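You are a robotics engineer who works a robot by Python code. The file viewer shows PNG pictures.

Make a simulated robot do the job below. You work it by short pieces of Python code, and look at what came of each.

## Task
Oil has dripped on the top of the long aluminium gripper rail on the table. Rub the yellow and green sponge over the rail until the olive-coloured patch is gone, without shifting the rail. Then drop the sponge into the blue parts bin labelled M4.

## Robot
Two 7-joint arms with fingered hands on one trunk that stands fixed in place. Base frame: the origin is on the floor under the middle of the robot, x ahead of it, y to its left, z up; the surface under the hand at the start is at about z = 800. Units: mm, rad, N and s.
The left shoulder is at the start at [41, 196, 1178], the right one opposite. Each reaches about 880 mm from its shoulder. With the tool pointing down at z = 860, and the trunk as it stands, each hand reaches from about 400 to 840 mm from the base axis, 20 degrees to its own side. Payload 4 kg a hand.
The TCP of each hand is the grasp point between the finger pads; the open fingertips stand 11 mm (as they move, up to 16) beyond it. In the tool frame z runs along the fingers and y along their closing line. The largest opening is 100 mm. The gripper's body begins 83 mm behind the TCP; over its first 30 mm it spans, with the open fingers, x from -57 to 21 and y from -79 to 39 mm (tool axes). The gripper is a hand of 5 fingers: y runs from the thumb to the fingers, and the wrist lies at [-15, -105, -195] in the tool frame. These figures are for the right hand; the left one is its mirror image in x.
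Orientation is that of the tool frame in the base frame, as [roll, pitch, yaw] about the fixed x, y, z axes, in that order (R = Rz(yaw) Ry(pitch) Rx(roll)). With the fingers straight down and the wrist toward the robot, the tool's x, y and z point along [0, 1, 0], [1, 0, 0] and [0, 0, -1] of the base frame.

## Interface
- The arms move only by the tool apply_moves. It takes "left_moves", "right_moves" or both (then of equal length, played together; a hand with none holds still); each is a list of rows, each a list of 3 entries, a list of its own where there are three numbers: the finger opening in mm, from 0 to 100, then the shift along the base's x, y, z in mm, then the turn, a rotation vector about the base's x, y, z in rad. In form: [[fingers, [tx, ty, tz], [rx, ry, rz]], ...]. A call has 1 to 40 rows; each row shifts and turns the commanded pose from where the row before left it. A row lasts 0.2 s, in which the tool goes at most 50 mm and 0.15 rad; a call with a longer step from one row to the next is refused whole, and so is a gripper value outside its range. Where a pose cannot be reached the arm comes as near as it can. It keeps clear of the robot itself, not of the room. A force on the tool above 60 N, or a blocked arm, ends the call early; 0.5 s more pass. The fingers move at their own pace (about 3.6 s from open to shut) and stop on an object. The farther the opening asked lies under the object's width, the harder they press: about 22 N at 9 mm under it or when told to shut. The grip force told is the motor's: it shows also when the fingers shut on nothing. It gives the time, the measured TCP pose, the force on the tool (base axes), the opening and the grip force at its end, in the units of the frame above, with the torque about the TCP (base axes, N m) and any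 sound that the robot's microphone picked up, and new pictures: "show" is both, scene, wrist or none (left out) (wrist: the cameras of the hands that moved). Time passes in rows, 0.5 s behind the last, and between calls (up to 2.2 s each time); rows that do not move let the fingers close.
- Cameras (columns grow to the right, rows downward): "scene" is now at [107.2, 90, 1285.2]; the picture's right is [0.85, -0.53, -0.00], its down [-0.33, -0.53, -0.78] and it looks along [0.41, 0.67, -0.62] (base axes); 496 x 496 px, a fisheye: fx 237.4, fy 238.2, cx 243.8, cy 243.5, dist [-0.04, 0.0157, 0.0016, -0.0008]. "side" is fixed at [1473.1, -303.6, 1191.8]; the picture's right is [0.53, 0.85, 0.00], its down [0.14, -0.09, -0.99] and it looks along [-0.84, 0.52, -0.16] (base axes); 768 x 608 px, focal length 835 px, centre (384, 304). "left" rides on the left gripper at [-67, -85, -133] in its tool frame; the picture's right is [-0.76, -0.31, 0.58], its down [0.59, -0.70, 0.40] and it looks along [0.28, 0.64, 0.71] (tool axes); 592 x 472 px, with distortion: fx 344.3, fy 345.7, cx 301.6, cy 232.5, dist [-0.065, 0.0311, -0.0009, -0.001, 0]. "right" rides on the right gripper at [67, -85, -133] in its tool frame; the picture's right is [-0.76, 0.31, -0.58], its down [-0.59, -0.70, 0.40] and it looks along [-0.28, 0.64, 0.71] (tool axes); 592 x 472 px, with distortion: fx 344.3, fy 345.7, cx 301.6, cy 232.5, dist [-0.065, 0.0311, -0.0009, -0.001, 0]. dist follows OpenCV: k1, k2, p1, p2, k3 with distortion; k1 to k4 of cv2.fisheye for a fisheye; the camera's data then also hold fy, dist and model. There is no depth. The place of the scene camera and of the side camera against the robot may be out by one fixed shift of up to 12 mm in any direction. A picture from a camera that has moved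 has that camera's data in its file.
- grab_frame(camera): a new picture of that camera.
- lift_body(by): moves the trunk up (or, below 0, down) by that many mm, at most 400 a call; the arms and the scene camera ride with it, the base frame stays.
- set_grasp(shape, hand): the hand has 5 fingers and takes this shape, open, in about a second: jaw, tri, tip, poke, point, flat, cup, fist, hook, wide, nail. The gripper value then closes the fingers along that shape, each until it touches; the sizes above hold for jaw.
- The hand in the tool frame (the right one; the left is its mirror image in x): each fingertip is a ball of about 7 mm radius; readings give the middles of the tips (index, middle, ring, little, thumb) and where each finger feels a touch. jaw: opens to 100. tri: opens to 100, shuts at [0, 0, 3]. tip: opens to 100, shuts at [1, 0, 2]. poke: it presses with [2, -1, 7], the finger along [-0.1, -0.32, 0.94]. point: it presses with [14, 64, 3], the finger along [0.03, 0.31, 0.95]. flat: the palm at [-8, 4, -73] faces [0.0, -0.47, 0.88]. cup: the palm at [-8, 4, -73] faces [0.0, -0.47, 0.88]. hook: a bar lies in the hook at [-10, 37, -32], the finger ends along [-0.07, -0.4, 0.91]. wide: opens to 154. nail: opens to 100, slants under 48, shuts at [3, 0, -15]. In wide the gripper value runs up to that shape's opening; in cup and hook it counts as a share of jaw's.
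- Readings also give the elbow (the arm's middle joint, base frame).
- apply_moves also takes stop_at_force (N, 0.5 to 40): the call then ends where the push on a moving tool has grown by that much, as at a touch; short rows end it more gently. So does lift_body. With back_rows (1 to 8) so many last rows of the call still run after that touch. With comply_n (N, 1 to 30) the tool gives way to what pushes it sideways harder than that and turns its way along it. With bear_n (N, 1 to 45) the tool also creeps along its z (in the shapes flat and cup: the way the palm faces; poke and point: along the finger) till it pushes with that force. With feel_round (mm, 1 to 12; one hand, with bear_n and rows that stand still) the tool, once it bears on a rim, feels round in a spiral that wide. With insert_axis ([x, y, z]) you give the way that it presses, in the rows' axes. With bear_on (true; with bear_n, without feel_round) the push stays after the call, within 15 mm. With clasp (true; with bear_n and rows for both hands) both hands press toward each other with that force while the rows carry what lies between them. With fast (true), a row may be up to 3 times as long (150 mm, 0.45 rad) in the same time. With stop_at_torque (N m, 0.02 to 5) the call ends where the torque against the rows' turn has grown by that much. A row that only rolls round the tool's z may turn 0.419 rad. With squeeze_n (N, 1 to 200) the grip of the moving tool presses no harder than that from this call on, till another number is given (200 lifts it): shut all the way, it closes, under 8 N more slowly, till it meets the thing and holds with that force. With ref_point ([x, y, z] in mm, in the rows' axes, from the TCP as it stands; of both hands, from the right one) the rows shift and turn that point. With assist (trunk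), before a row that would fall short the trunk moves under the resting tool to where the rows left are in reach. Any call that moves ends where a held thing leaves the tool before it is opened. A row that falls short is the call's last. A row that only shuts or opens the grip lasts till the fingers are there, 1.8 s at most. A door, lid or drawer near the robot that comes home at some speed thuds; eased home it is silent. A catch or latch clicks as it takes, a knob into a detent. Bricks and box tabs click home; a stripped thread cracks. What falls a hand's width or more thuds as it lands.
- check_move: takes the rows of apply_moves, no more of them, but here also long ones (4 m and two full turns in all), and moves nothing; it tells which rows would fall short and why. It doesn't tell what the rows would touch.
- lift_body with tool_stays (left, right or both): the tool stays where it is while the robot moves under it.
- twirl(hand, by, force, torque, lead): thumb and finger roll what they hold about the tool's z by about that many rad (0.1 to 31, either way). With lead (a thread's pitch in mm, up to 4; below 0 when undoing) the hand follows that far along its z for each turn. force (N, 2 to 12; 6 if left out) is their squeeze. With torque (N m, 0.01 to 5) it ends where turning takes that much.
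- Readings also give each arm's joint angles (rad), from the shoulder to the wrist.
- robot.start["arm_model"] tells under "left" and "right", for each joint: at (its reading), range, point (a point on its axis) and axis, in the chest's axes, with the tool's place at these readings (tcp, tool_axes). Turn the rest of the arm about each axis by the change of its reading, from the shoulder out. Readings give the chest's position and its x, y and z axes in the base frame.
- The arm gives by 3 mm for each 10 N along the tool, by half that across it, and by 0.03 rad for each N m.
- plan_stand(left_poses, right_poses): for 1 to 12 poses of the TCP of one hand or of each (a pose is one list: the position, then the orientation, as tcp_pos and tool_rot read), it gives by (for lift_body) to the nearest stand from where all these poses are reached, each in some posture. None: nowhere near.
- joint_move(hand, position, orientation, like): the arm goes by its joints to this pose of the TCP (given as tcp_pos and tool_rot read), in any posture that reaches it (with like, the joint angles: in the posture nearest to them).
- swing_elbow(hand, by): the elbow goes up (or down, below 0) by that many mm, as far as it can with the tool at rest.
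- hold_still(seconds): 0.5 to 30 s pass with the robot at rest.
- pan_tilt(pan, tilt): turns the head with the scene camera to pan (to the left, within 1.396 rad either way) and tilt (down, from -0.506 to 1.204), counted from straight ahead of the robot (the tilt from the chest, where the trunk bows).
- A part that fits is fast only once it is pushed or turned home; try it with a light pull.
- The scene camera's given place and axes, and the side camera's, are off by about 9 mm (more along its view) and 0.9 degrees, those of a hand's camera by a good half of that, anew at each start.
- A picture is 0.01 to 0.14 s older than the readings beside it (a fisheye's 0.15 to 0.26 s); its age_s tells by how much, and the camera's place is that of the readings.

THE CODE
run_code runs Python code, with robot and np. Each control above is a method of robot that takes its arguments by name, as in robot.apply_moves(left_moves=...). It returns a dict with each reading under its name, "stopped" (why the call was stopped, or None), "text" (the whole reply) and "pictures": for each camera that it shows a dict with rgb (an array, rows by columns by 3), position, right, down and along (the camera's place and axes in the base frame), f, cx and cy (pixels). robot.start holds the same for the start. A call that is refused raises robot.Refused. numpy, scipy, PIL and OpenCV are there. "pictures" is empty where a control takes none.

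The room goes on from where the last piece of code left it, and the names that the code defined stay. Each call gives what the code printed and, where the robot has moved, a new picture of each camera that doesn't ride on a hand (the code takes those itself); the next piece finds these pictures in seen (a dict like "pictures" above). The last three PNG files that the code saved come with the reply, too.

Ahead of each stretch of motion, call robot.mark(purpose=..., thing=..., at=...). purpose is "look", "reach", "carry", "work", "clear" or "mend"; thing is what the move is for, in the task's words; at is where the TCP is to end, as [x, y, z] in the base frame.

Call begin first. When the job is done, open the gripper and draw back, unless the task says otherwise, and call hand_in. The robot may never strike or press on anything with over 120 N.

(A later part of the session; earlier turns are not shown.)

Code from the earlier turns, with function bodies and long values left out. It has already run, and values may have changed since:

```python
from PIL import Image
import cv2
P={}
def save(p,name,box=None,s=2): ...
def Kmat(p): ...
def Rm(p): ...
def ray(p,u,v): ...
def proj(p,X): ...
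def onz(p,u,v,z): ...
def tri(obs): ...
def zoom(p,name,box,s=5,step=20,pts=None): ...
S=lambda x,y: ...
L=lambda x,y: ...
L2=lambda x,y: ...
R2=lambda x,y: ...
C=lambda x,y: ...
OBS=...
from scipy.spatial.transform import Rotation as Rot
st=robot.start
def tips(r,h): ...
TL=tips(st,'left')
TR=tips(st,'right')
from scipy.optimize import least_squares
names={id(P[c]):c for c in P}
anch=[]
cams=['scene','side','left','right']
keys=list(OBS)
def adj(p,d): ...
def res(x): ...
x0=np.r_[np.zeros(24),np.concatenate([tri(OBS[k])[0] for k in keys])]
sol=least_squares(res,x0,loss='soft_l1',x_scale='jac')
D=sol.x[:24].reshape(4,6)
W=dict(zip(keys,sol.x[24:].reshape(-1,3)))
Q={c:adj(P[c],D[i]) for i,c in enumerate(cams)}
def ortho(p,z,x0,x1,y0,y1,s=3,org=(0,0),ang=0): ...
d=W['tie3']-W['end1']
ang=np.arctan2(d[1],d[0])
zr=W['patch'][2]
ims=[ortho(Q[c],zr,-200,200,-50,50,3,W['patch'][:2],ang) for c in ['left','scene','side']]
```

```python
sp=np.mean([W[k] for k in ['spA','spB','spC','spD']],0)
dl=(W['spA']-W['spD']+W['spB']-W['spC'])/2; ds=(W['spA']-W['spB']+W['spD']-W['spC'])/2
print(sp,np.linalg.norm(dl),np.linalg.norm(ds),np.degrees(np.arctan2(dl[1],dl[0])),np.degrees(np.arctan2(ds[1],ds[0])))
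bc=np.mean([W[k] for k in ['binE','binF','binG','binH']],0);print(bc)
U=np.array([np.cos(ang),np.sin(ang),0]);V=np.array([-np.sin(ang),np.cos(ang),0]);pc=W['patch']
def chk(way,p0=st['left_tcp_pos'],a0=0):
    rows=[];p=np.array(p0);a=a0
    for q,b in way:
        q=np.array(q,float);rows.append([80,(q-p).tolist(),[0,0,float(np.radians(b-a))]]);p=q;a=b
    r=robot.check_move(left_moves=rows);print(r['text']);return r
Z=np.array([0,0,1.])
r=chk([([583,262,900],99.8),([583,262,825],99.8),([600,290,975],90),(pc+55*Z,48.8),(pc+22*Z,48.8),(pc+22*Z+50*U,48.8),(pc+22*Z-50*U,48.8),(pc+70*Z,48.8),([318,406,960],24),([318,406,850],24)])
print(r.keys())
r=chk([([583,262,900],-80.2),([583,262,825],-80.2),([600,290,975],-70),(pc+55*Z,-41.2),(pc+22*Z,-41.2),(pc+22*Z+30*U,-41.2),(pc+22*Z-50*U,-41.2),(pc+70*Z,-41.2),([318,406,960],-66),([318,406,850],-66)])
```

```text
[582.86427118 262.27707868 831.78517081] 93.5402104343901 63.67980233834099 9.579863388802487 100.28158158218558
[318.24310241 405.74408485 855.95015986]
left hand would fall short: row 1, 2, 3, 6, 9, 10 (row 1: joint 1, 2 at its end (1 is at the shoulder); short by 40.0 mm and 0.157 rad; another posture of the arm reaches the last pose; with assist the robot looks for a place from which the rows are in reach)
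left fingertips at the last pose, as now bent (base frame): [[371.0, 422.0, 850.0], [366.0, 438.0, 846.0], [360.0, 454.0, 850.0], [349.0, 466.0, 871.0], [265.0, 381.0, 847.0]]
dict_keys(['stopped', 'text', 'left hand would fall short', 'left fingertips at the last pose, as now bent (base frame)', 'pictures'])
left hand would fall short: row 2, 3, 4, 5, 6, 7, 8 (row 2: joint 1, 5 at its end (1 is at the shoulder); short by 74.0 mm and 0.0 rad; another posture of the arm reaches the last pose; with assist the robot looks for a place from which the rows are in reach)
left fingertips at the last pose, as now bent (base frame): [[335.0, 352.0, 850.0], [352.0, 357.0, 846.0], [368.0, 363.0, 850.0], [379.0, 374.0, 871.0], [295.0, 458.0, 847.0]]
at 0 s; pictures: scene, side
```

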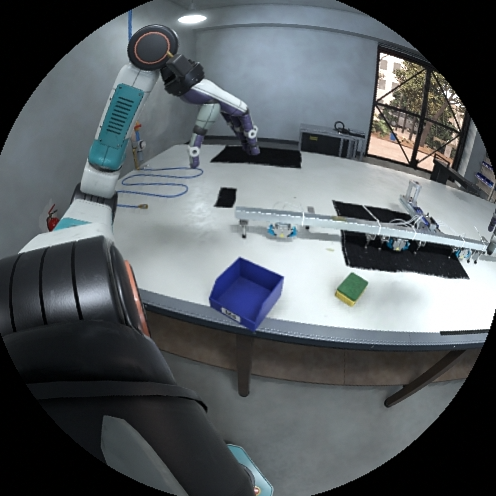

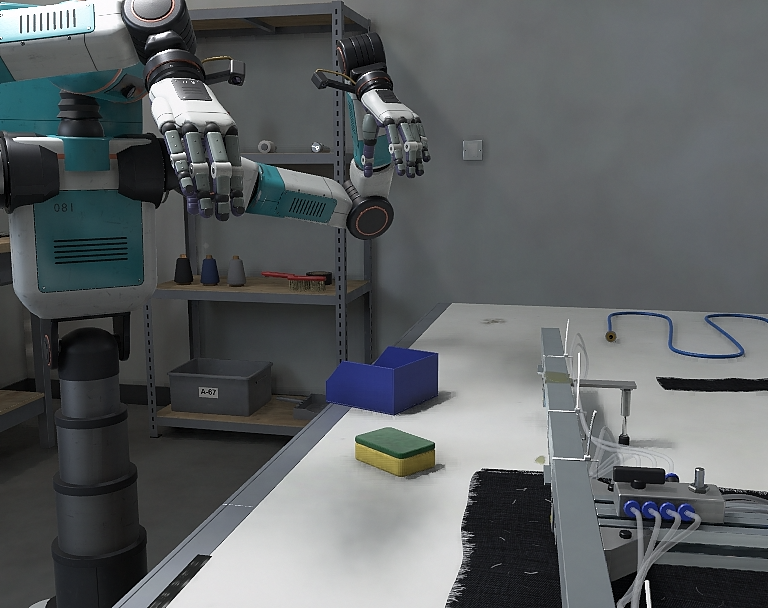

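```python
AM=st['arm_model']['left']
q0=np.array(AM['at']);rng=np.array(AM['range']);PT=np.array(AM['point']);AX=np.array(AM['axis']);AX/=np.linalg.norm(AX,axis=1)[:,None]
CH=[np.array(st['chest position']),np.array(st['chest axes']).T]
def rod(a,t):
    K=np.array([[0,-a[2],a[1]],[a[2],0,-a[0]],[-a[1],a[0],0]]);return np.eye(3)+np.sin(t)*K+(1-np.cos(t))*K@K
def fk(q):
    R=CH[1].copy();t=CH[0].copy();pts=[];axs=[]
    for i in range(7):
        pts.append(R@PT[i]+t);axs.append(R@AX[i])
        Ri=rod(AX[i],q[i]-q0[i]);t=t+R@(PT[i]-Ri@PT[i]);R=R@Ri
    return R@np.array(AM['tcp'])+t,R@np.array(AM['tool_axes']).T,np.array(pts),np.array(axs)
Rdown=np.array([[0,1,0],[1,0,0],[0,0,-1.]]).T
def Rt(a): return rod(Z,np.radians(a))@Rdown
def ik(p,R,q,n=60):
    q=np.array(q,float)
    for _ in range(n):
        x,Rr,pts,axs=fk(q)
        e=np.r_[(p-x)/300,Rot.from_matrix(R@Rr.T).as_rotvec()]
        if np.linalg.norm(e)<1e-3: return q,True
        J=np.vstack([np.cross(axs,x-pts).T/300,axs.T])
        dq=J.T@np.linalg.solve(J@J.T+1e-3*np.eye(6),e)
        lock=((q<=rng[:,0]+.031)&(dq<0))|((q>=rng[:,1]-.031)&(dq>0))
        if lock.any():
            J[:,lock]=0;dq=J.T@np.linalg.solve(J@J.T+1e-3*np.eye(6),e)
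        q=np.clip(q+dq*min(1,.4/max(1e-9,abs(dq).max())),rng[:,0]+.03,rng[:,1]-.03)
    return q,False
print(fk(q0)[:3])
rs=np.random.RandomState(0)
def sols(p,a,n=80):
    out=[]
    for i in range(n):
        q,ok=ik(np.array(p,float),Rt(a) if np.isscalar(a) else a,rs.uniform(rng[:,0],rng[:,1]))
        if ok and all(np.linalg.norm(q-o)>.6 for o in out): out.append(q)
    out.sort(key=lambda q:np.linalg.norm(q-q0))
    print('pose',np.round(p),a)
    for q in out[:8]: print('  ',q.round(2),'elbow',fk(q)[2][3].round(),'margin',np.minimum(q-rng[:,0],rng[:,1]-q).min().round(2))
    return out
for p,a in [([583,262,825],99.8),([583,262,825],-80.2),(pc+22*Z,48.8),(pc+22*Z,-41.2),([318,406,860],24),([318,406,860],-66),([318,406,860],114)]: sols(p,a)
```

```text
(array([ 289.52375,  430.43745, 1176.40971]), array([[-6.92390000e-04,  1.00005425e+00, -9.98000000e-05],
       [ 9.99999920e-01,  7.12950000e-04, -6.40000000e-05],
       [-8.60300000e-05, -9.97900000e-05, -1.00005437e+00]]), array([[  40.51008,  125.90981, 1177.4878 ],
       [  40.47458,  196.90981, 1177.4736 ],
       [  35.28566,  295.30227, 1147.54272],
       [  38.66468,  533.19666, 1102.33077],
       [  90.9239 ,  524.2385 , 1194.05241],
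       [ 184.309  ,  445.31545, 1371.38591],
       [ 217.37516,  445.42522, 1327.52268]]))
pose [583 262 825] 99.8
   [ 0.76 -0.11  0.03  1.26 -0.81 -1.97  1.47] elbow [280. 161. 932.] margin 0.03
   [ 0.8  -0.33  0.38  1.26 -1.17 -1.76  1.33] elbow [281.  95. 953.] margin 0.07
   [ 1.36  0.53 -1.56  1.26  0.98 -1.88  2.47] elbow [ 339.  344. 1090.] margin 0.12
   [ 1.7   0.43 -2.2   1.26  1.46 -1.56  2.59] elbow [ 363.  318. 1179.] margin 0.37
   [ 0.82 -0.37  0.43  1.26  1.92  1.73 -1.82] elbow [282.  86. 958.] margin 0.04
   [ 0.76 -0.13  0.05  1.26  2.3   1.96 -1.68] elbow [280. 156. 933.] margin 0.05
   [ 1.75  0.4  -2.29  1.26 -1.61  1.5  -0.55] elbow [ 366.  309. 1191.] margin 0.27
   [ 1.3   0.53 -1.47  1.26 -2.24  1.92 -0.7 ] elbow [ 335.  344. 1076.] margin 0.08
pose [583 262 825] -80.2
   [ 0.79  0.44 -0.16  1.15  1.1  -1.71 -1.31] elbow [268. 340. 962.] margin 0.29
   [ 0.81  0.17  0.29  1.15  0.61 -1.94 -1.51] elbow [288. 264. 947.] margin 0.07
   [ 0.97  0.73 -0.8   1.15  1.62 -1.37 -1.24] elbow [ 264.  410. 1025.] margin 0.64
   [ 1.36  0.84 -1.57  1.15  2.13 -1.07 -1.34] elbow [ 281.  434. 1107.] margin 0.73
   [ 1.27 -0.25  1.42  1.15 -0.72 -1.9  -2.23] elbow [ 359.  142. 1059.] margin 0.11
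   [ 1.82 -0.01  2.54  1.15  1.4   1.29  0.7 ] elbow [ 383.  212. 1215.] margin 0.03
   [ 1.6  -0.2   2.03  1.15  1.86  1.6   0.72] elbow [ 382.  156. 1151.] margin 0.2
   [ 1.56 -0.22  1.95  1.15 -1.21 -1.65 -2.4 ] elbow [ 380.  151. 1138.] margin 0.18
pose [694. 442. 939.] 48.8
   [ 1.16  0.66 -0.69  1.06  0.41 -1.46  0.95] elbow [ 302.  392. 1068.] margin 0.54
   [ 1.15 -0.    0.64  1.06 -0.76 -1.34  0.24] elbow [ 354.  215. 1036.] margin 0.4
   [ 1.5   0.8  -1.45  1.06  0.88 -1.28  1.2 ] elbow [ 299.  423. 1145.] margin 0.73
   [ 1.32 -0.15  1.06  1.06 -1.11 -1.14  0.08] elbow [ 371.  173. 1082.] margin 0.25
   [ 1.55 -0.21  1.54  1.06 -1.49 -0.89  0.  ] elbow [ 381.  155. 1148.] margin 0.19
   [ 1.99  0.64 -2.51  1.06  1.52 -0.87  1.38] elbow [ 318.  387. 1252.] margin 0.05
   [ 1.8  -0.16  2.04  1.06 -1.98 -0.63  0.07] elbow [ 382.  170. 1217.] margin 0.24
   [ 2.    0.02  2.53  1.06  0.33  0.43 -2.66] elbow [ 371.  220. 1273.] margin 0.03
pose [694. 442. 939.] -41.2
pose [318 406 860] 24
   [-0.5   0.66  0.57  2.46  0.54 -1.45  0.59] elbow [-80. 421. 945.] margin 0.05
   [-0.22  0.29  0.65  2.46  0.42 -1.68  0.17] elbow [-28. 313. 861.] margin 0.05
   [-0.83  0.99  0.63  2.46  0.57 -1.23  0.96] elbow [ -80.  494. 1051.] margin 0.05
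   [ 0.54 -0.35  1.16  2.46 -0.11 -1.86 -0.89] elbow [203. 107. 887.] margin 0.05
   [ 0.24  1.92 -0.93  2.46  0.3  -0.83  1.87] elbow [  42.  527. 1275.] margin 0.05
   [ 0.77  1.85 -1.35  2.46  0.4  -0.9   1.63] elbow [   3.  535. 1232.] margin 0.05
   [-0.41  2.29 -0.58  2.46 -0.07 -0.77  2.58] elbow [ 161.  466. 1356.] margin 0.05
   [ 1.27  1.85 -1.77  2.46  0.46 -0.96  1.47] elbow [ -22.  535. 1195.] margin 0.05
pose [318 406 860] -66
   [-0.08  0.62  0.66  1.97  1.39 -1.93 -1.12] elbow [ 24. 411. 908.] margin 0.08
   [-1.08  1.28  0.88  1.97  1.96 -1.05 -1.21] elbow [ -20.  533. 1129.] margin 0.08
   [ 0.33  1.85 -0.9   1.97  2.48 -0.68 -1.57] elbow [  40.  533. 1252.] margin 0.38
   [ 0.81  1.79 -1.26  1.97  2.28 -0.77 -1.42] elbow [  17.  538. 1217.] margin 0.55
   [-0.48  2.3  -0.6   1.97  0.56  0.64  0.54] elbow [ 175.  464. 1349.] margin 0.26
   [-0.15  2.04 -0.63  1.97 -0.14  0.57  1.14] elbow [  95.  511. 1307.] margin 0.53
   [2.61 0.78 2.53 1.97 0.68 0.68 0.44] elbow [ 193.  451. 1353.] margin 0.03
   [ 2.03  0.22  2.24  1.97  1.43  1.39 -0.01] elbow [ 352.  297. 1284.] margin 0.33
pose [318 406 860] 114
   [-1.12  1.88  0.71  2.23  1.23 -1.75  2.97] elbow [ 163.  518. 1201.] margin 0.03
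   [ 0.35 -0.22  0.51  2.23 -1.1  -1.97  0.84] elbow [159. 138. 859.] margin 0.04
   [ 1.18  1.36 -1.48  2.23  1.1  -1.97  2.87] elbow [ 133.  526. 1134.] margin 0.03
   [ 2.1  -0.33  2.53  2.23  0.48  0.17 -1.74] elbow [ 348.  102. 1301.] margin 0.04
   [ 1.71  1.33 -2.07  2.23  1.18 -1.85  2.93] elbow [ 148.  524. 1171.] margin 0.07
   [-0.74  2.47  0.01  2.23 -1.65  1.1  -0.03] elbow [ 256.  411. 1341.] margin 0.1
   [ 0.37 -0.25  0.54  2.23  2.02  1.94 -2.32] elbow [163. 129. 863.] margin 0.07
   [-0.84  2.08  0.31  2.23 -1.8   1.51 -0.1 ] elbow [ 197.  492. 1263.] margin 0.29
at 0 s; pictures: none, as the robot has not moved
```

```python
aG=99.8
RG=Rt(aG)
pg=sp-RG[:,0]*6; pg[2]=825
pre=pg.copy();pre[2]=895
print(pg)
for seed in ([1.55,0.5,-1.9,1.26,1.25,-1.7,2.55],[1.8,0.45,-2.15,1.26,1.4,-1.6,2.55]):
    q1,ok=ik(pre,RG,seed);print(q1.round(2),ok)
    for t in np.linspace(0,1,11):
        x,Rr,pts,_=fk(q0+(q1-q0)*t)
        print(round(t,1),x.round(),'z',Rr[:,2].round(2),'yaw',np.degrees(np.arctan2(Rr[1,1],Rr[0,1])).round(),'elbow',pts[3].round(),'wrist',pts[5].round())
q=q1
for p,a in [(pg,aG),([600,290,975],90),(pc+55*Z,48.8),(pc+22*Z,48.8),(pc+22*Z+50*U,48.8),(pc+22*Z-50*U,48.8),(pc+70*Z,48.8),([500,420,980],36),([400,410,970],30),([318,406,960],24),([318,406,900],24),([318,406,850],24)]:
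    q,ok=ik(np.array(p,float),Rt(a),q);print(np.round(p),a,ok,q.round(2),fk(q)[2][3].round())
```

```text
[588.77671858 263.29833568 825.        ]
[ 1.66  0.53 -1.88  1.32  1.29 -1.82  2.51] True
0.0 [ 290.  430. 1176.] z [-0. -0. -1.] yaw 0.0 elbow [  39.  533. 1102.] wrist [ 184.  445. 1371.]
0.1 [ 324.  419. 1136.] z [-0.1  -0.27 -0.96] yaw 8.0 elbow [  60.  525. 1074.] wrist [ 237.  471. 1333.]
0.2 [ 363.  394. 1096.] z [-0.18 -0.48 -0.86] yaw 13.0 elbow [  90.  514. 1051.] wrist [ 296.  478. 1290.]
0.3 [ 403.  356. 1057.] z [-0.26 -0.62 -0.74] yaw 18.0 elbow [ 125.  499. 1034.] wrist [ 359.  462. 1247.]
0.4 [ 439.  308. 1020.] z [-0.32 -0.7  -0.64] yaw 24.0 elbow [ 165.  481. 1027.] wrist [ 420.  423. 1209.]
0.5 [469. 257. 985.] z [-0.36 -0.72 -0.59] yaw 35.0 elbow [ 206.  460. 1029.] wrist [ 473.  368. 1177.]
0.6 [491. 212. 950.] z [-0.38 -0.7  -0.61] yaw 54.0 elbow [ 246.  438. 1041.] wrist [ 514.  304. 1151.]
0.7 [509. 183. 917.] z [-0.36 -0.63 -0.69] yaw 72.0 elbow [ 282.  414. 1063.] wrist [ 542.  242. 1129.]
0.8 [528. 180. 890.] z [-0.3  -0.49 -0.82] yaw 83.0 elbow [ 313.  391. 1094.] wrist [ 561.  192. 1109.]
0.9 [554. 207. 878.] z [-0.18 -0.28 -0.94] yaw 91.0 elbow [ 336.  368. 1132.] wrist [ 576.  162. 1094.]
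1.0 [589. 263. 895.] z [ 0. -0. -1.] yaw 100.0 elbow [ 351.  347. 1175.] wrist [ 592.  157. 1090.]
[ 1.81  0.47 -2.14  1.32  1.48 -1.67  2.54] True
0.0 [ 290.  430. 1176.] z [-0. -0. -1.] yaw 0.0 elbow [  39.  533. 1102.] wrist [ 184.  445. 1371.]
0.1 [ 327.  412. 1134.] z [-0.1  -0.29 -0.95] yaw 6.0 elbow [  62.  524. 1072.] wrist [ 241.  470. 1330.]
0.2 [ 368.  377. 1093.] z [-0.2  -0.51 -0.84] yaw 10.0 elbow [  95.  511. 1048.] wrist [ 305.  472. 1284.]
0.3 [ 408.  328. 1055.] z [-0.3  -0.65 -0.7 ] yaw 12.0 elbow [ 135.  495. 1032.] wrist [ 372.  448. 1239.]
0.4 [ 442.  269. 1021.] z [-0.38 -0.72 -0.58] yaw 15.0 elbow [ 178.  474. 1026.] wrist [ 434.  399. 1200.]
0.5 [467. 208. 987.] z [-0.43 -0.73 -0.52] yaw 26.0 elbow [ 223.  451. 1033.] wrist [ 485.  333. 1169.]
0.6 [484. 158. 951.] z [-0.46 -0.71 -0.54] yaw 47.0 elbow [ 264.  426. 1051.] wrist [ 521.  262. 1143.]
0.7 [497. 131. 914.] z [-0.44 -0.64 -0.64] yaw 68.0 elbow [ 300.  401. 1079.] wrist [ 543.  199. 1120.]
0.8 [515. 138. 882.] z [-0.36 -0.5  -0.79] yaw 81.0 elbow [ 329.  376. 1117.] wrist [ 558.  156. 1099.]
0.9 [546. 184. 869.] z [-0.21 -0.29 -0.93] yaw 90.0 elbow [ 348.  353. 1163.] wrist [ 573.  141. 1086.]
1.0 [589. 263. 895.] z [ 0.  0. -1.] yaw 100.0 elbow [ 356.  331. 1213.] wrist [ 592.  157. 1090.]
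[589. 263. 825.] 99.8 True [ 1.68  0.43 -2.16  1.23  1.43 -1.57  2.57] [ 363.  318. 1173.]
[600 290 975] 90 True [ 1.97  0.56 -2.14  1.4   1.44 -1.69  2.32] [ 334.  358. 1260.]
[694. 442. 972.] 48.8 True [ 1.91  0.75 -2.15  1.07  1.3  -1.08  1.31] [ 304.  412. 1232.]
[694. 442. 939.] 48.8 True [ 1.85  0.74 -2.16  1.06  1.28 -1.03  1.35] [ 308.  410. 1218.]
[731. 409. 939.] 48.8 True [ 1.78  0.58 -2.12  0.84  1.35 -1.03  1.28] [ 341.  364. 1204.]
[656. 475. 939.] 48.8 True [ 1.92  0.88 -2.21  1.22  1.22 -1.02  1.38] [ 273.  446. 1226.]
[694. 442. 987.] 48.8 True [ 1.94  0.75 -2.16  1.07  1.32 -1.1   1.29] [ 303.  412. 1240.]
[500 420 980] 36 True [ 2.28  1.34 -2.3   2.01  1.01 -1.25  1.4 ] [ 132.  526. 1221.]
[400 410 970] 30 True [ 2.4   1.72 -2.31  2.34  0.9  -1.41  1.21] [  33.  540. 1142.]
[318 406 960] 24 False [ 2.31  2.05 -2.14  2.48  0.95 -1.42  0.89] [ -55.  514. 1082.]
[318 406 900] 24 False [ 2.23  2.08 -2.32  2.48  0.72 -1.27  0.97] [ -72.  507. 1078.]
[318 406 850] 24 True [ 2.22  2.09 -2.5   2.44  0.53 -1.16  1.04] [ -75.  504. 1073.]
at 0 s; pictures: none, as the robot has not moved
```

```python
tipsT=np.array(st['left_fingertips'])
x0_=fk(q0)[0]
for pe,a in [([589,263,930],99.8),([575,272,930],90),([560,280,940],80),([540,290,950],70),([500,310,980],60)]:
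  for seed in ([1.3,0.6,-1.3,1.3,1.0,-1.9,2.2],[1.55,0.5,-1.9,1.26,1.25,-1.7,2.55]):
    pe=np.array(pe,float);q1,ok=ik(pe,Rt(a),seed)
    F=[fk(q0+(q1-q0)*t) for t in np.linspace(0,1,31)]
    xs=np.array([f[0] for f in F]);dd=(pe-x0_)/np.linalg.norm(pe-x0_)
    dev=np.linalg.norm(np.cross(xs-x0_,dd),axis=1).max()
    low=min((f[0]+tipsT@f[1].T)[:,2].min()-8 for f in F)
    Ln=np.linalg.norm(np.diff(xs,axis=0),axis=1).sum()+np.linalg.norm(pe-pg)
    print(pe,a,ok,q1.round(2),'dev',dev.round(),'low',low.round(),'len',Ln.round(),'elb',F[-1][2][3].round())
```

```text
[589. 263. 930.] 99.8 True [ 1.61  0.56 -1.68  1.34  1.19 -1.96  2.46] dev 80.0 low 882.0 len 618.0 elb [ 346.  355. 1165.]
[589. 263. 930.] 99.8 True [ 1.72  0.55 -1.86  1.34  1.32 -1.87  2.5 ] dev 107.0 low 878.0 len 657.0 elb [ 349.  351. 1193.]
[575. 272. 930.] 90 True [ 1.55  0.66 -1.59  1.51  1.06 -1.97  2.35] dev 59.0 low 895.0 len 574.0 elb [ 329.  384. 1151.]
[575. 272. 930.] 90 True [ 1.75  0.63 -1.89  1.51  1.25 -1.81  2.42] dev 103.0 low 889.0 len 635.0 elb [ 333.  377. 1200.]
[560. 280. 940.] 80 True [ 1.5   0.76 -1.5   1.67  0.96 -1.98  2.2 ] dev 42.0 low 914.0 len 545.0 elb [ 309.  410. 1142.]
[560. 280. 940.] 80 True [ 1.8   0.73 -1.92  1.67  1.19 -1.77  2.32] dev 97.0 low 908.0 len 618.0 elb [ 314.  404. 1210.]
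[540. 290. 950.] 70 True [ 1.43  0.86 -1.39  1.83  0.88 -1.97  2.05] dev 26.0 low 933.0 len 520.0 elb [ 283.  438. 1132.]
[540. 290. 950.] 70 True [ 1.85  0.83 -1.94  1.83  1.13 -1.72  2.21] dev 90.0 low 928.0 len 600.0 elb [ 289.  432. 1218.]
[500. 310. 980.] 60 True [ 1.44  1.03 -1.34  2.05  0.9  -1.94  1.9 ] dev 20.0 low 967.0 len 507.0 elb [ 240.  476. 1144.]
[500. 310. 980.] 60 True [ 1.95  1.01 -1.95  2.05  1.09 -1.7   2.06] dev 78.0 low 966.0 len 578.0 elb [ 240.  473. 1229.]
at 0 s; pictures: none, as the robot has not moved
```

```python
pe=np.array([578,270,925.]);q1,ok=ik(pe,Rt(92),[1.68,0.64,-1.8,1.51,1.18,-1.87,2.4]);print(q1,ok)
robot.mark(purpose='reach',thing='yellow and green sponge',at=pg.round().tolist())
r=robot.joint_move(hand='left',position=pe.tolist(),orientation=Rot.from_matrix(Rt(92)).as_euler('xyz').tolist(),like=q1.tolist())
print(r['text'])
L1=robot.grab_frame(camera='left')['pictures']['left']
# hand camera correction, carried in the tool frame
R0=Rot.from_euler('xyz',st['left_tool_rot']).as_matrix()
def fixL(p,r):
    Rr=Rot.from_euler('xyz',r['left_tool_rot']).as_matrix()@R0.T
    return adj(p,np.r_[Rr@D[2,:3],Rr@D[2,3:]])
L1c=fixL(L1,r);r1=r
spc=np.array([W[k] for k in ['spA','spB','spC','spD']])
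zoom(L1c,'a.png',(0,0,592,472),2,step=50,pts=np.vstack([spc,pc]))
```

```text
[ 1.67286195  0.62826557 -1.78793575  1.47263839  1.19876409 -1.87219064
  2.41925174] True
clock: 6.0
left_tcp_pos: [578.0, 270.3, 924.6]
left_tool_rot: [-3.141, -0.004, -3.104]
left_force: [0.4, -0.4, 0.0]
left_torque: [0.01, -0.03, 0.02]
left_gripper_width: 99.8
left_grasp_force: 0.0
left_shape: jaw
left_fingertips: [[-5.7, 54.7, 0.1], [11.0, 56.5, 4.7], [27.5, 58.0, -0.1], [42.8, 52.2, -20.6], [-0.3, -57.7, 3.2]]
left_joint angles: [1.667, 0.635, -1.78, 1.478, 1.196, -1.878, 2.419]
left_elbow: [335.1, 375.4, 1180.5]
right_tcp_pos: [622.8, 9.9, 1144.6]
right_tool_rot: [-3.14, 0.0, 1.571]
right_force: [-0.1, -0.4, 0.6]
right_torque: [0.01, -0.02, -0.03]
right_gripper_width: 100.0
right_grasp_force: 0.1
right_shape: jaw
right_fingertips: [[6.4, 55.3, -0.9], [-11.7, 57.5, 3.8], [-27.8, 56.7, 0.0], [-42.9, 52.6, -20.5], [-0.2, -58.5, 3.2]]
right_joint angles: [1.981, 0.323, -1.592, 1.435, -1.843, 1.417, -2.005]
right_elbow: [356.5, -274.8, 1288.2]
trunk travel left (down, up): [-376.0, 371.0]
chest position: [21.1, 0.9, 1179.0]
chest axes: [[0.9975, 0.0, -0.0708], [0.0, 1.0, -0.0002], [0.0708, 0.0002, 0.9975]]
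head pan, tilt: [1.018, 0.67]
at 6 s; pictures: scene, side, a.png
```

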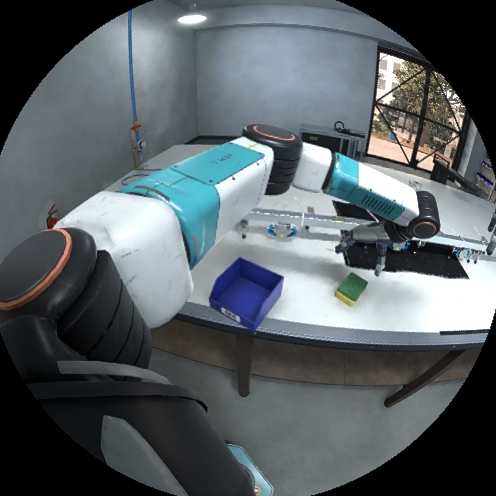

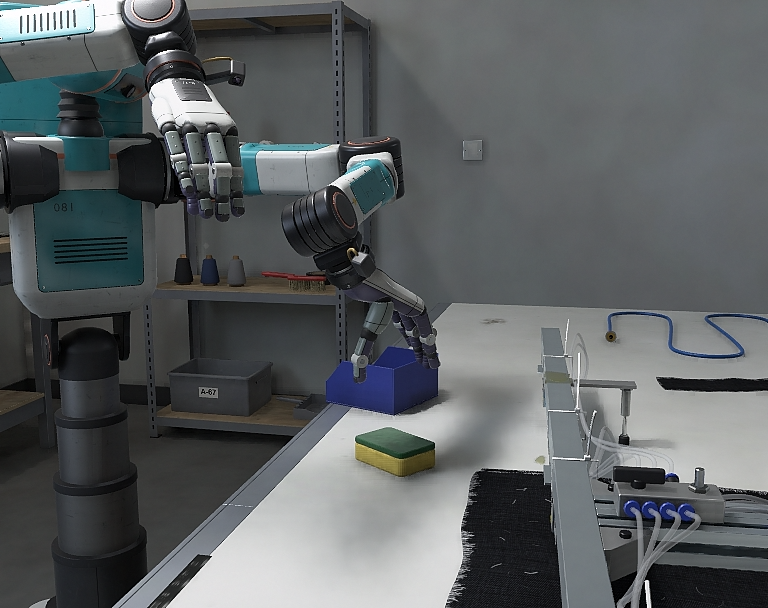

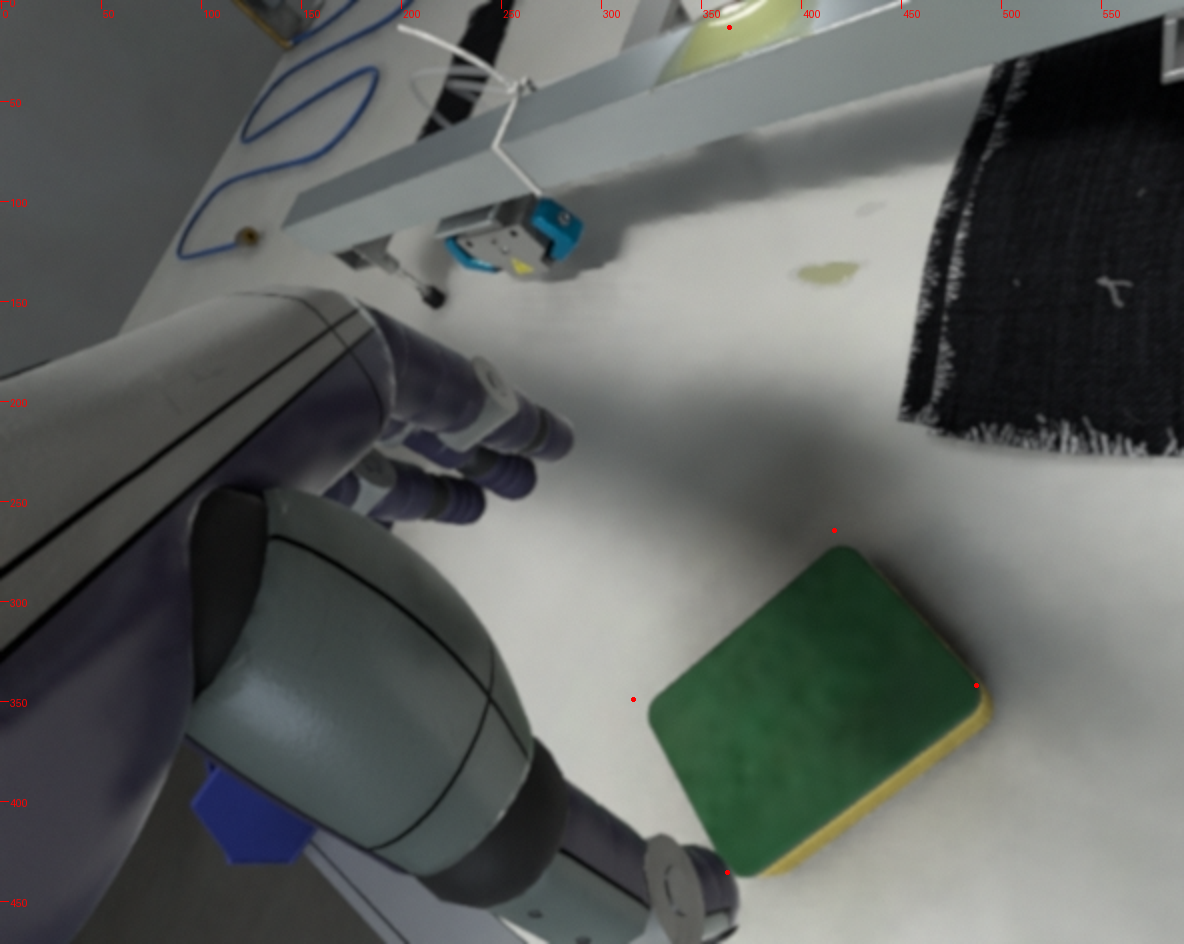

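```python
S1=seen['side'];C1=seen['scene']
T1=tips(r1,'left')
zoom(adj(S1,D[1]),'a.png',(330,310,470,490),6,pts=np.vstack([T1,spc]))
zoom(adj(C1,D[0]),'b.png',(320,220,410,315),10,pts=np.vstack([T1,spc]))
zoom(L1,'c.png',(0,0,592,472),2,step=50,pts=np.vstack([spc,pc,W['tie1'],W['drip'],W['end1'],W['end2']]))
for p in (L1,L1c):
    c=np.array([onz(p,x/2-.5,y/2-.5,832) for x,y in [(845,535),(991,699),(739,888),(640,708)]]);print(c.round(1),c.mean(0))
```

```text
[[625.1 295.9 832. ]
 [635.6 229.6 832. ]
 [541.3 213.3 832. ]
 [528.3 279.7 832. ]] [582.57012286 254.64964101 832.        ]
[[625.5 298.1 832. ]
 [635.8 233.9 832. ]
 [544.7 217.9 832. ]
 [532.1 282.1 832. ]] [584.51580205 258.01190493 832.        ]
at 6 s; pictures: a.png, b.png, c.png
```

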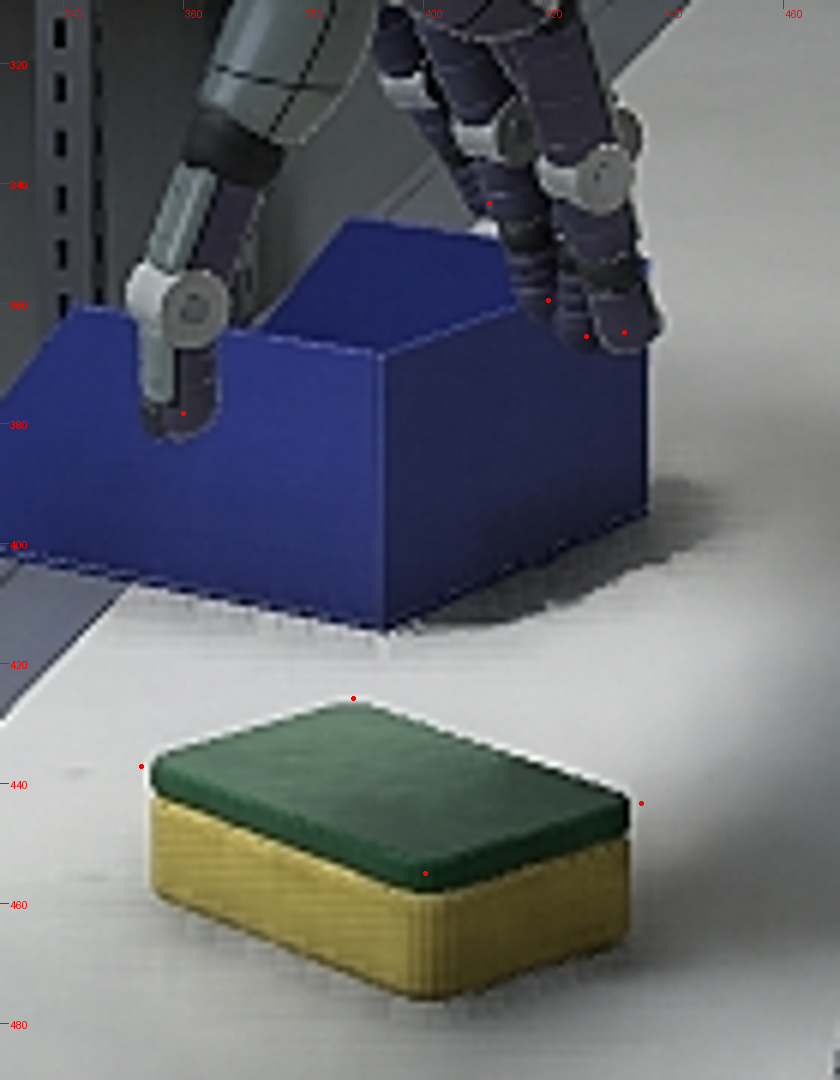

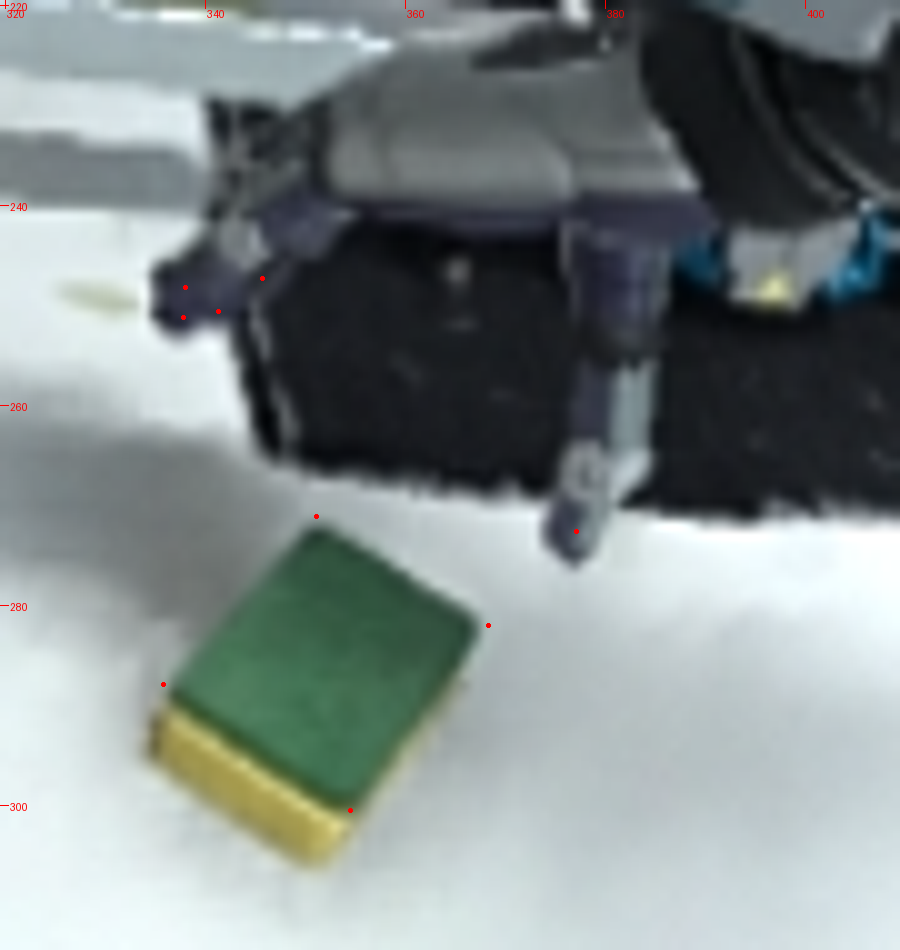

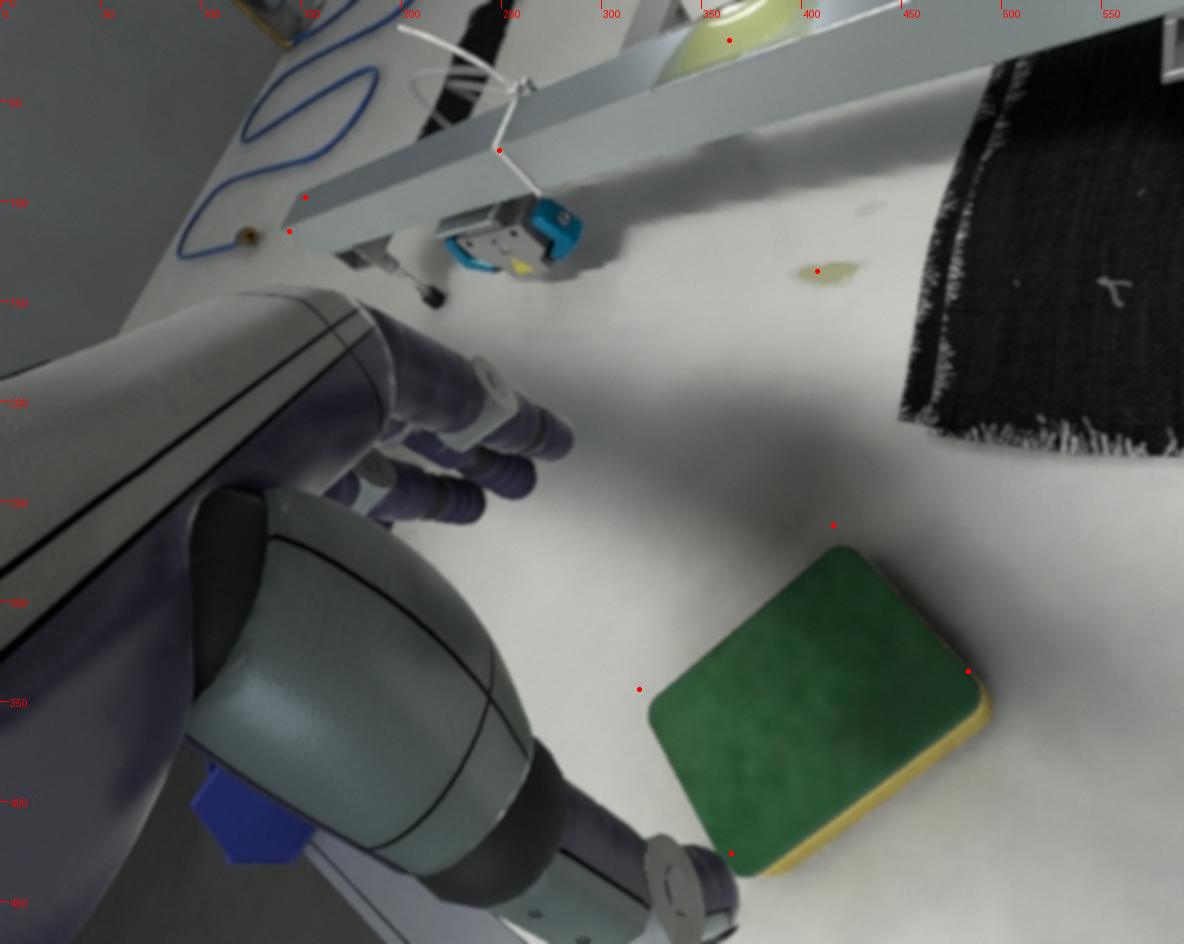

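```python
names[id(L1)]='L1'
H=lambda x,y:(L1,x/2-.5,y/2-.5)
for k,xy in {'spA':(845,535),'spB':(991,699),'spC':(739,888),'spD':(640,708),'tie1':(495,147),'drip':(828,272),'end1':(282,229),'end2':(298,193)}.items():
    OBS[k]=[o for o in OBS[k] if o[0] is not L1]+[H(*xy)]
OBS['tie1tip']=[H(399,27),S(905,67)]
OBS.pop('cloth',None)
keys=list(OBS)
anch2=[(c,X,u,v,s*(3 if c in('left','right') else 1.3)) for c,X,u,v,s in anch]
for X,(x,y) in zip(T1[[0,1,2,4]],[(626,322),(584,326),(540,292),(179,405)]): anch2.append(('side',X,330+x/6-.5,310+y/6-.5,1.5))
for X,(x,y) in zip(T1[[2,4]],[(182,315),(572,536)]): anch2.append(('scene',X,320+x/10-.5,220+y/10-.5,1))
def camL(p,r,d):
    Rr=Rot.from_euler('xyz',r['left_tool_rot']).as_matrix()@R0.T
    return adj(p,np.r_[Rr@d[:3],Rr@d[3:]])
def res(x):
    Q={c:adj(P[c],x[6*i:6*i+6]) for i,c in enumerate(cams)}
    Q['L1']=camL(L1,r1,x[12:18])
    r=[]
    for i,c in enumerate(cams):
        s=1 if i<2 else .55
        r+=list(x[6*i:6*i+3]/(7*s))+list(x[6*i+3:6*i+6]/(.011*s))
    Xs=x[24:].reshape(-1,3)
    for k,X in zip(keys,Xs):
        for p,u,v in OBS[k]:
            r+=list((proj(Q[names[id(p)]],X)[0]-[u,v])/(1.2 if p is L1 else .7))
    for c,X,u,v,s in anch2: r+=list((proj(Q[c],X)[0]-[u,v])/s)
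    return np.array(r)
x0=np.r_[D.ravel(),np.concatenate([tri(OBS[k])[0] for k in keys])]
sol=least_squares(res,x0,loss='soft_l1',x_scale='jac')
D=sol.x[:24].reshape(4,6);np.set_printoptions(suppress=True);print(D.round(4),sol.cost)
W=dict(zip(keys,sol.x[24:].reshape(-1,3)))
Q={c:adj(P[c],D[i]) for i,c in enumerate(cams)};Q['L1']=camL(L1,r1,D[2])
for k in keys: print(k,W[k].round(1),[ (proj(Q[names[id(p)]],W[k])[0]-[u,v]).round(1).tolist() for p,u,v in OBS[k]])
spc=np.array([W[k] for k in ['spA','spB','spC','spD']]);sp=spc.mean(0)
dl=(W['spA']-W['spD']+W['spB']-W['spC'])/2; ds=(W['spA']-W['spB']+W['spD']-W['spC'])/2
print(sp,np.linalg.norm(dl),np.linalg.norm(ds),np.degrees(np.arctan2(dl[1],dl[0])),np.degrees(np.arctan2(ds[1],ds[0])))
for z in (796,800,804): print(z,proj(Q['side'],[W['spB'][0]-3,W['spB'][1]+2,z]),proj(Q['side'],[*W['binF'][:2],z]))
print(310+1000/6-.5,310+632/6-.5)
pc=W['patch'];d=W['tie3']-W['end1']; ang=np.arctan2(d[1],d[0]);print(np.degrees(ang))
U=np.array([np.cos(ang),np.sin(ang),0]);V=np.array([-np.sin(ang),np.cos(ang),0])
for k in ['end1','end2','tie1','tie1tip','tie2','tie2head','tie2tip','tie3']: print(k,((W[k]-pc)@np.array([U,V,Z]).T).round(1))
_=chk([([589,261,824],100),([595,280,940],95),([620,330,985],80),(pc+60*Z,48.8),(pc+22*Z,48.8),(pc+22*Z+45*U,48.8),(pc+22*Z-45*U,48.8),(pc+70*Z,48.8),([318,406,950],24),([318,406,850],24)],r1['left_tcp_pos'],92)
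_=chk([([589,261,824],100),([595,280,940],95),([620,330,985],80),(pc+60*Z,48.8),(pc+22*Z,48.8),(pc+22*Z+45*U,48.8),(pc+22*Z-45*U,48.8),(pc+70*Z,48.8),([318,406,950],-66),([318,406,850],-66)],r1['left_tcp_pos'],92)
```

```text
[[-0.3643 -2.9578  7.6951 -0.0022 -0.0112 -0.0122]
 [ 0.6138  2.7531  1.0229 -0.0065 -0.0042  0.0058]
 [ 8.3593 -0.3842 -7.6707 -0.005   0.0004  0.0026]
 [-0.5965 -0.1395  1.6211  0.0004 -0.0013 -0.0004]] 18.05524785839458
spA [626.3 300.2 831.2] [[-0.6, -0.2], [-0.4, -0.3], [0.2, 0.0], [0.0, 1.1]]
spB [637.1 237.  830.7] [[0.3, 0.4], [0.3, 0.0], [-0.0, -0.1], [0.0, -0.5]]
spC [545.3 221.1 830.2] [[1.2, -0.2], [0.6, 0.1], [-0.0, 0.1], [-0.2, -0.6]]
spD [533.4 284.5 831.8] [[0.2, -1.2], [-0.1, 0.3], [-0.3, 0.1], [0.1, 0.1]]
binE [355.6 491.5 874.6] [[0.2, -0.1], [-0.0, 0.0], [0.0, 0.1]]
binF [407.8 371.9 874.8] [[-0.1, 0.2], [-0.2, 0.0], [-0.3, -0.0]]
binG [285.9 317.2 835.2] [[-0.8, 0.7], [0.2, -0.1], [-0.0, -0.3]]
binH [233.1 436.5 836.7] [[0.3, -0.0], [0.0, 0.1]]
patch [696.4 440.4 915.9] [[0.2, -0.2], [0.4, -0.2], [-0.4, 0.2]]
tie1 [596.5 506.8 915.7] [[-0.5, 0.1], [-0.1, 0.4], [0.1, -0.2], [0.4, -0.6]]
tie2 [801.2 328.9 916.4] [[0.1, -0.1], [-0.0, -0.0], [0.0, 0.3]]
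tie2head [822.3 352.3 918.8] [[0.1, -0.2], [-0.0, 0.1], [0.3, 0.8]]
tie2tip [769.3 404.5 966.8] [[0.2, -0.1], [0.8, -0.1], [-0.4, -0.2]]
tie3 [916.7 227.2 915.9] [[-0.3, 0.3], [-0.7, -0.2], [-0.1, -0.1]]
tie3head [937.5 250.9 918.8] [[-0.1, 0.0], [-0.7, 0.2], [0.1, 0.1]]
end1 [435.3 647.9 914.2] [[-0.1, 0.0], [-0.0, -0.1], [0.0, -0.1]]
end2 [452.  672.4 914.4] [[-0.0, 0.0], [0.0, -0.3], [0.1, 0.2]]
drip [680.4 429.8 801.4] [[0.3, -0.0], [0.4, 0.0], [0.4, -0.1], [-0.3, 0.1]]
tie1tip [593.7 556.1 964.1] [[-0.1, -0.1], [-0.0, 0.1]]
[585.53176547 260.67082785 830.97303912] 93.63582574471702 64.31541295784359 9.733482218442742 100.16687996869565
796 [[400.37485728 480.4381856 ]] [[393.60583197 417.26094057]]
800 [[400.37485164 477.41668783]] [[393.6023241  414.80376143]]
804 [[400.37484599 474.3912898 ]] [[393.59881259 412.34403751]]
476.16666666666663 414.8333333333333
-41.149842443811046
end1 [-333.1  -15.6   -1.7]
end2 [-336.6   13.9   -1.5]
tie1 [-118.8  -15.7   -0.1]
tie1tip [-153.5   19.5   48.2]
tie2 [152.3 -15.    0.6]
tie2head [152.8  16.5   3. ]
tie2tip [78.6 20.9 51. ]
tie3 [306.2 -15.6   0. ]
left hand would fall short: row 9 (row 9: joint 4 at its end (1 is at the shoulder); short by 17.0 mm and 0.017 rad; another posture of the arm reaches the last pose; with assist the robot looks for a place from which the rows are in reach)
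left fingertips at the last pose, as now bent (base frame): [[371.0, 423.0, 850.0], [366.0, 439.0, 846.0], [360.0, 455.0, 850.0], [349.0, 467.0, 871.0], [265.0, 382.0, 847.0]]
every row is in reach
left fingertips at the last pose, as now bent (base frame): [[335.0, 353.0, 850.0], [351.0, 358.0, 846.0], [367.0, 364.0, 850.0], [379.0, 375.0, 871.0], [294.0, 459.0, 847.0]]
at 6 s; pictures: scene, side
```

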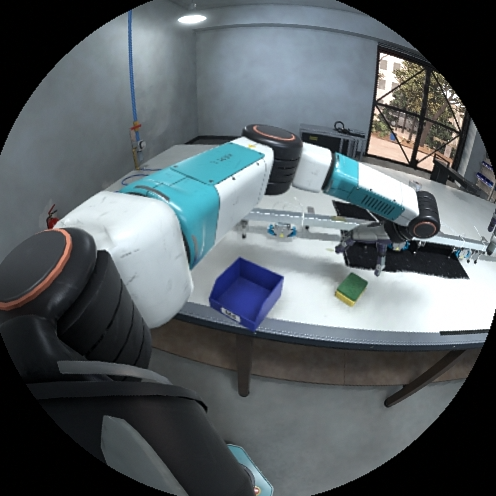

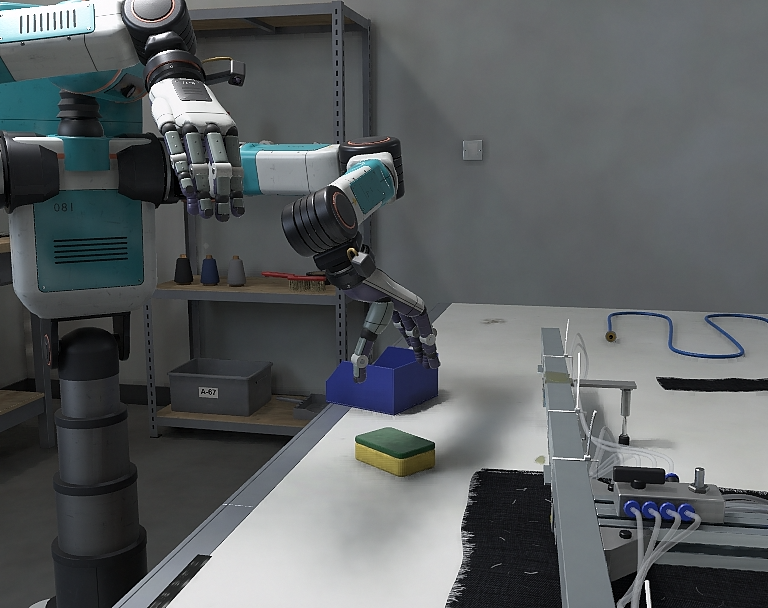

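```python
cur={'p':pe.copy(),'a':92.}
from scipy.interpolate import PchipInterpolator
def rows_to(way,n,g):
    # way: list of (pos, yaw deg); smooth path with eased timing
    Wp=np.array([np.r_[cur['p'],cur['a']]]+[np.r_[p,a] for p,a in way],float)
    s=np.r_[0,np.cumsum(np.linalg.norm(np.diff(Wp,axis=0)*[1,1,1,4],axis=1))];s/=s[-1]
    t=np.linspace(0,1,n+1);e=.75*(3*t**2-2*t**3)+.25*t
    X=PchipInterpolator(s,Wp)(e);dX=np.diff(X,axis=0)
    gs=[g]*n if np.isscalar(g) else g
    return [[float(gs[i]),dX[i,:3].tolist(),[0,0,float(np.radians(dX[i,3]))]] for i in range(n)],X
def show(r):
    print('\n'.join(l for l in r['text'].split('\n') if not l.startswith(('right_','trunk','chest axes','head'))));print('stopped',r['stopped'])
aG=99.9;pg=sp-Rt(aG)[:,0]*4;pg[2]=821.5
rows,X=rows_to([(pg+35*Z,aG),(pg,aG)],8,[100,100,100,96,92,88,88,88])
print(X.round(1))
robot.mark(purpose='reach',thing='yellow and green sponge',at=pg.round().tolist())
r=robot.apply_moves(left_moves=rows+[[54,[0,0,0],[0,0,0]]]*2,squeeze_n=16,show='wrist');show(r)
cur.update(p=pg.copy(),a=aG);r2=r
L2p=r['pictures']['left'];zoom(camL(L2p,r,D[2]),'a.png',(0,0,592,472),2,step=50,pts=spc)
zoom(adj(robot.grab_frame(camera='side')['pictures']['side'],D[1]),'b.png',(330,380,470,490),7,pts=np.vstack([tips(r,'left'),spc]))
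```

```text
[[578.  270.  925.   92. ]
 [579.7 268.7 919.1  93.2]
 [582.7 266.5 908.1  95.2]
 [585.9 264.  893.3  97.5]
 [588.4 262.1 876.1  99.2]
 [589.5 261.4 858.4  99.9]
 [589.5 261.4 842.   99.9]
 [589.5 261.4 828.8  99.9]
 [589.5 261.4 821.5  99.9]]
clock: 10.6
left_tcp_pos: [589.6, 261.2, 823.1]
left_tool_rot: [3.14, -0.006, -2.973]
left_force: [0.1, -0.3, 1.6]
left_mean force: [-0.2, 0.36, 0.5]
left_torque: [0.0, -0.01, -0.04]
left_gripper_width: 45.7
left_grasp_force: 0.6
left_shape: jaw
left_fingertips: [[-5.7, 27.9, 4.3], [11.6, 28.6, 2.9], [27.9, 25.7, 1.1], [42.4, 25.2, -11.9], [-0.8, -34.9, 2.9]]
left_joint angles: [1.529, 0.492, -1.878, 1.223, 1.22, -1.726, 2.522]
left_elbow: [354.2, 332.7, 1133.0]
left joints allow a turn about the tool's z of: [2.094, -1.047]
chest position: [21.2, 0.7, 1178.6]
stopped None
at 11 s; pictures: scene, side, a.png, b.png
```

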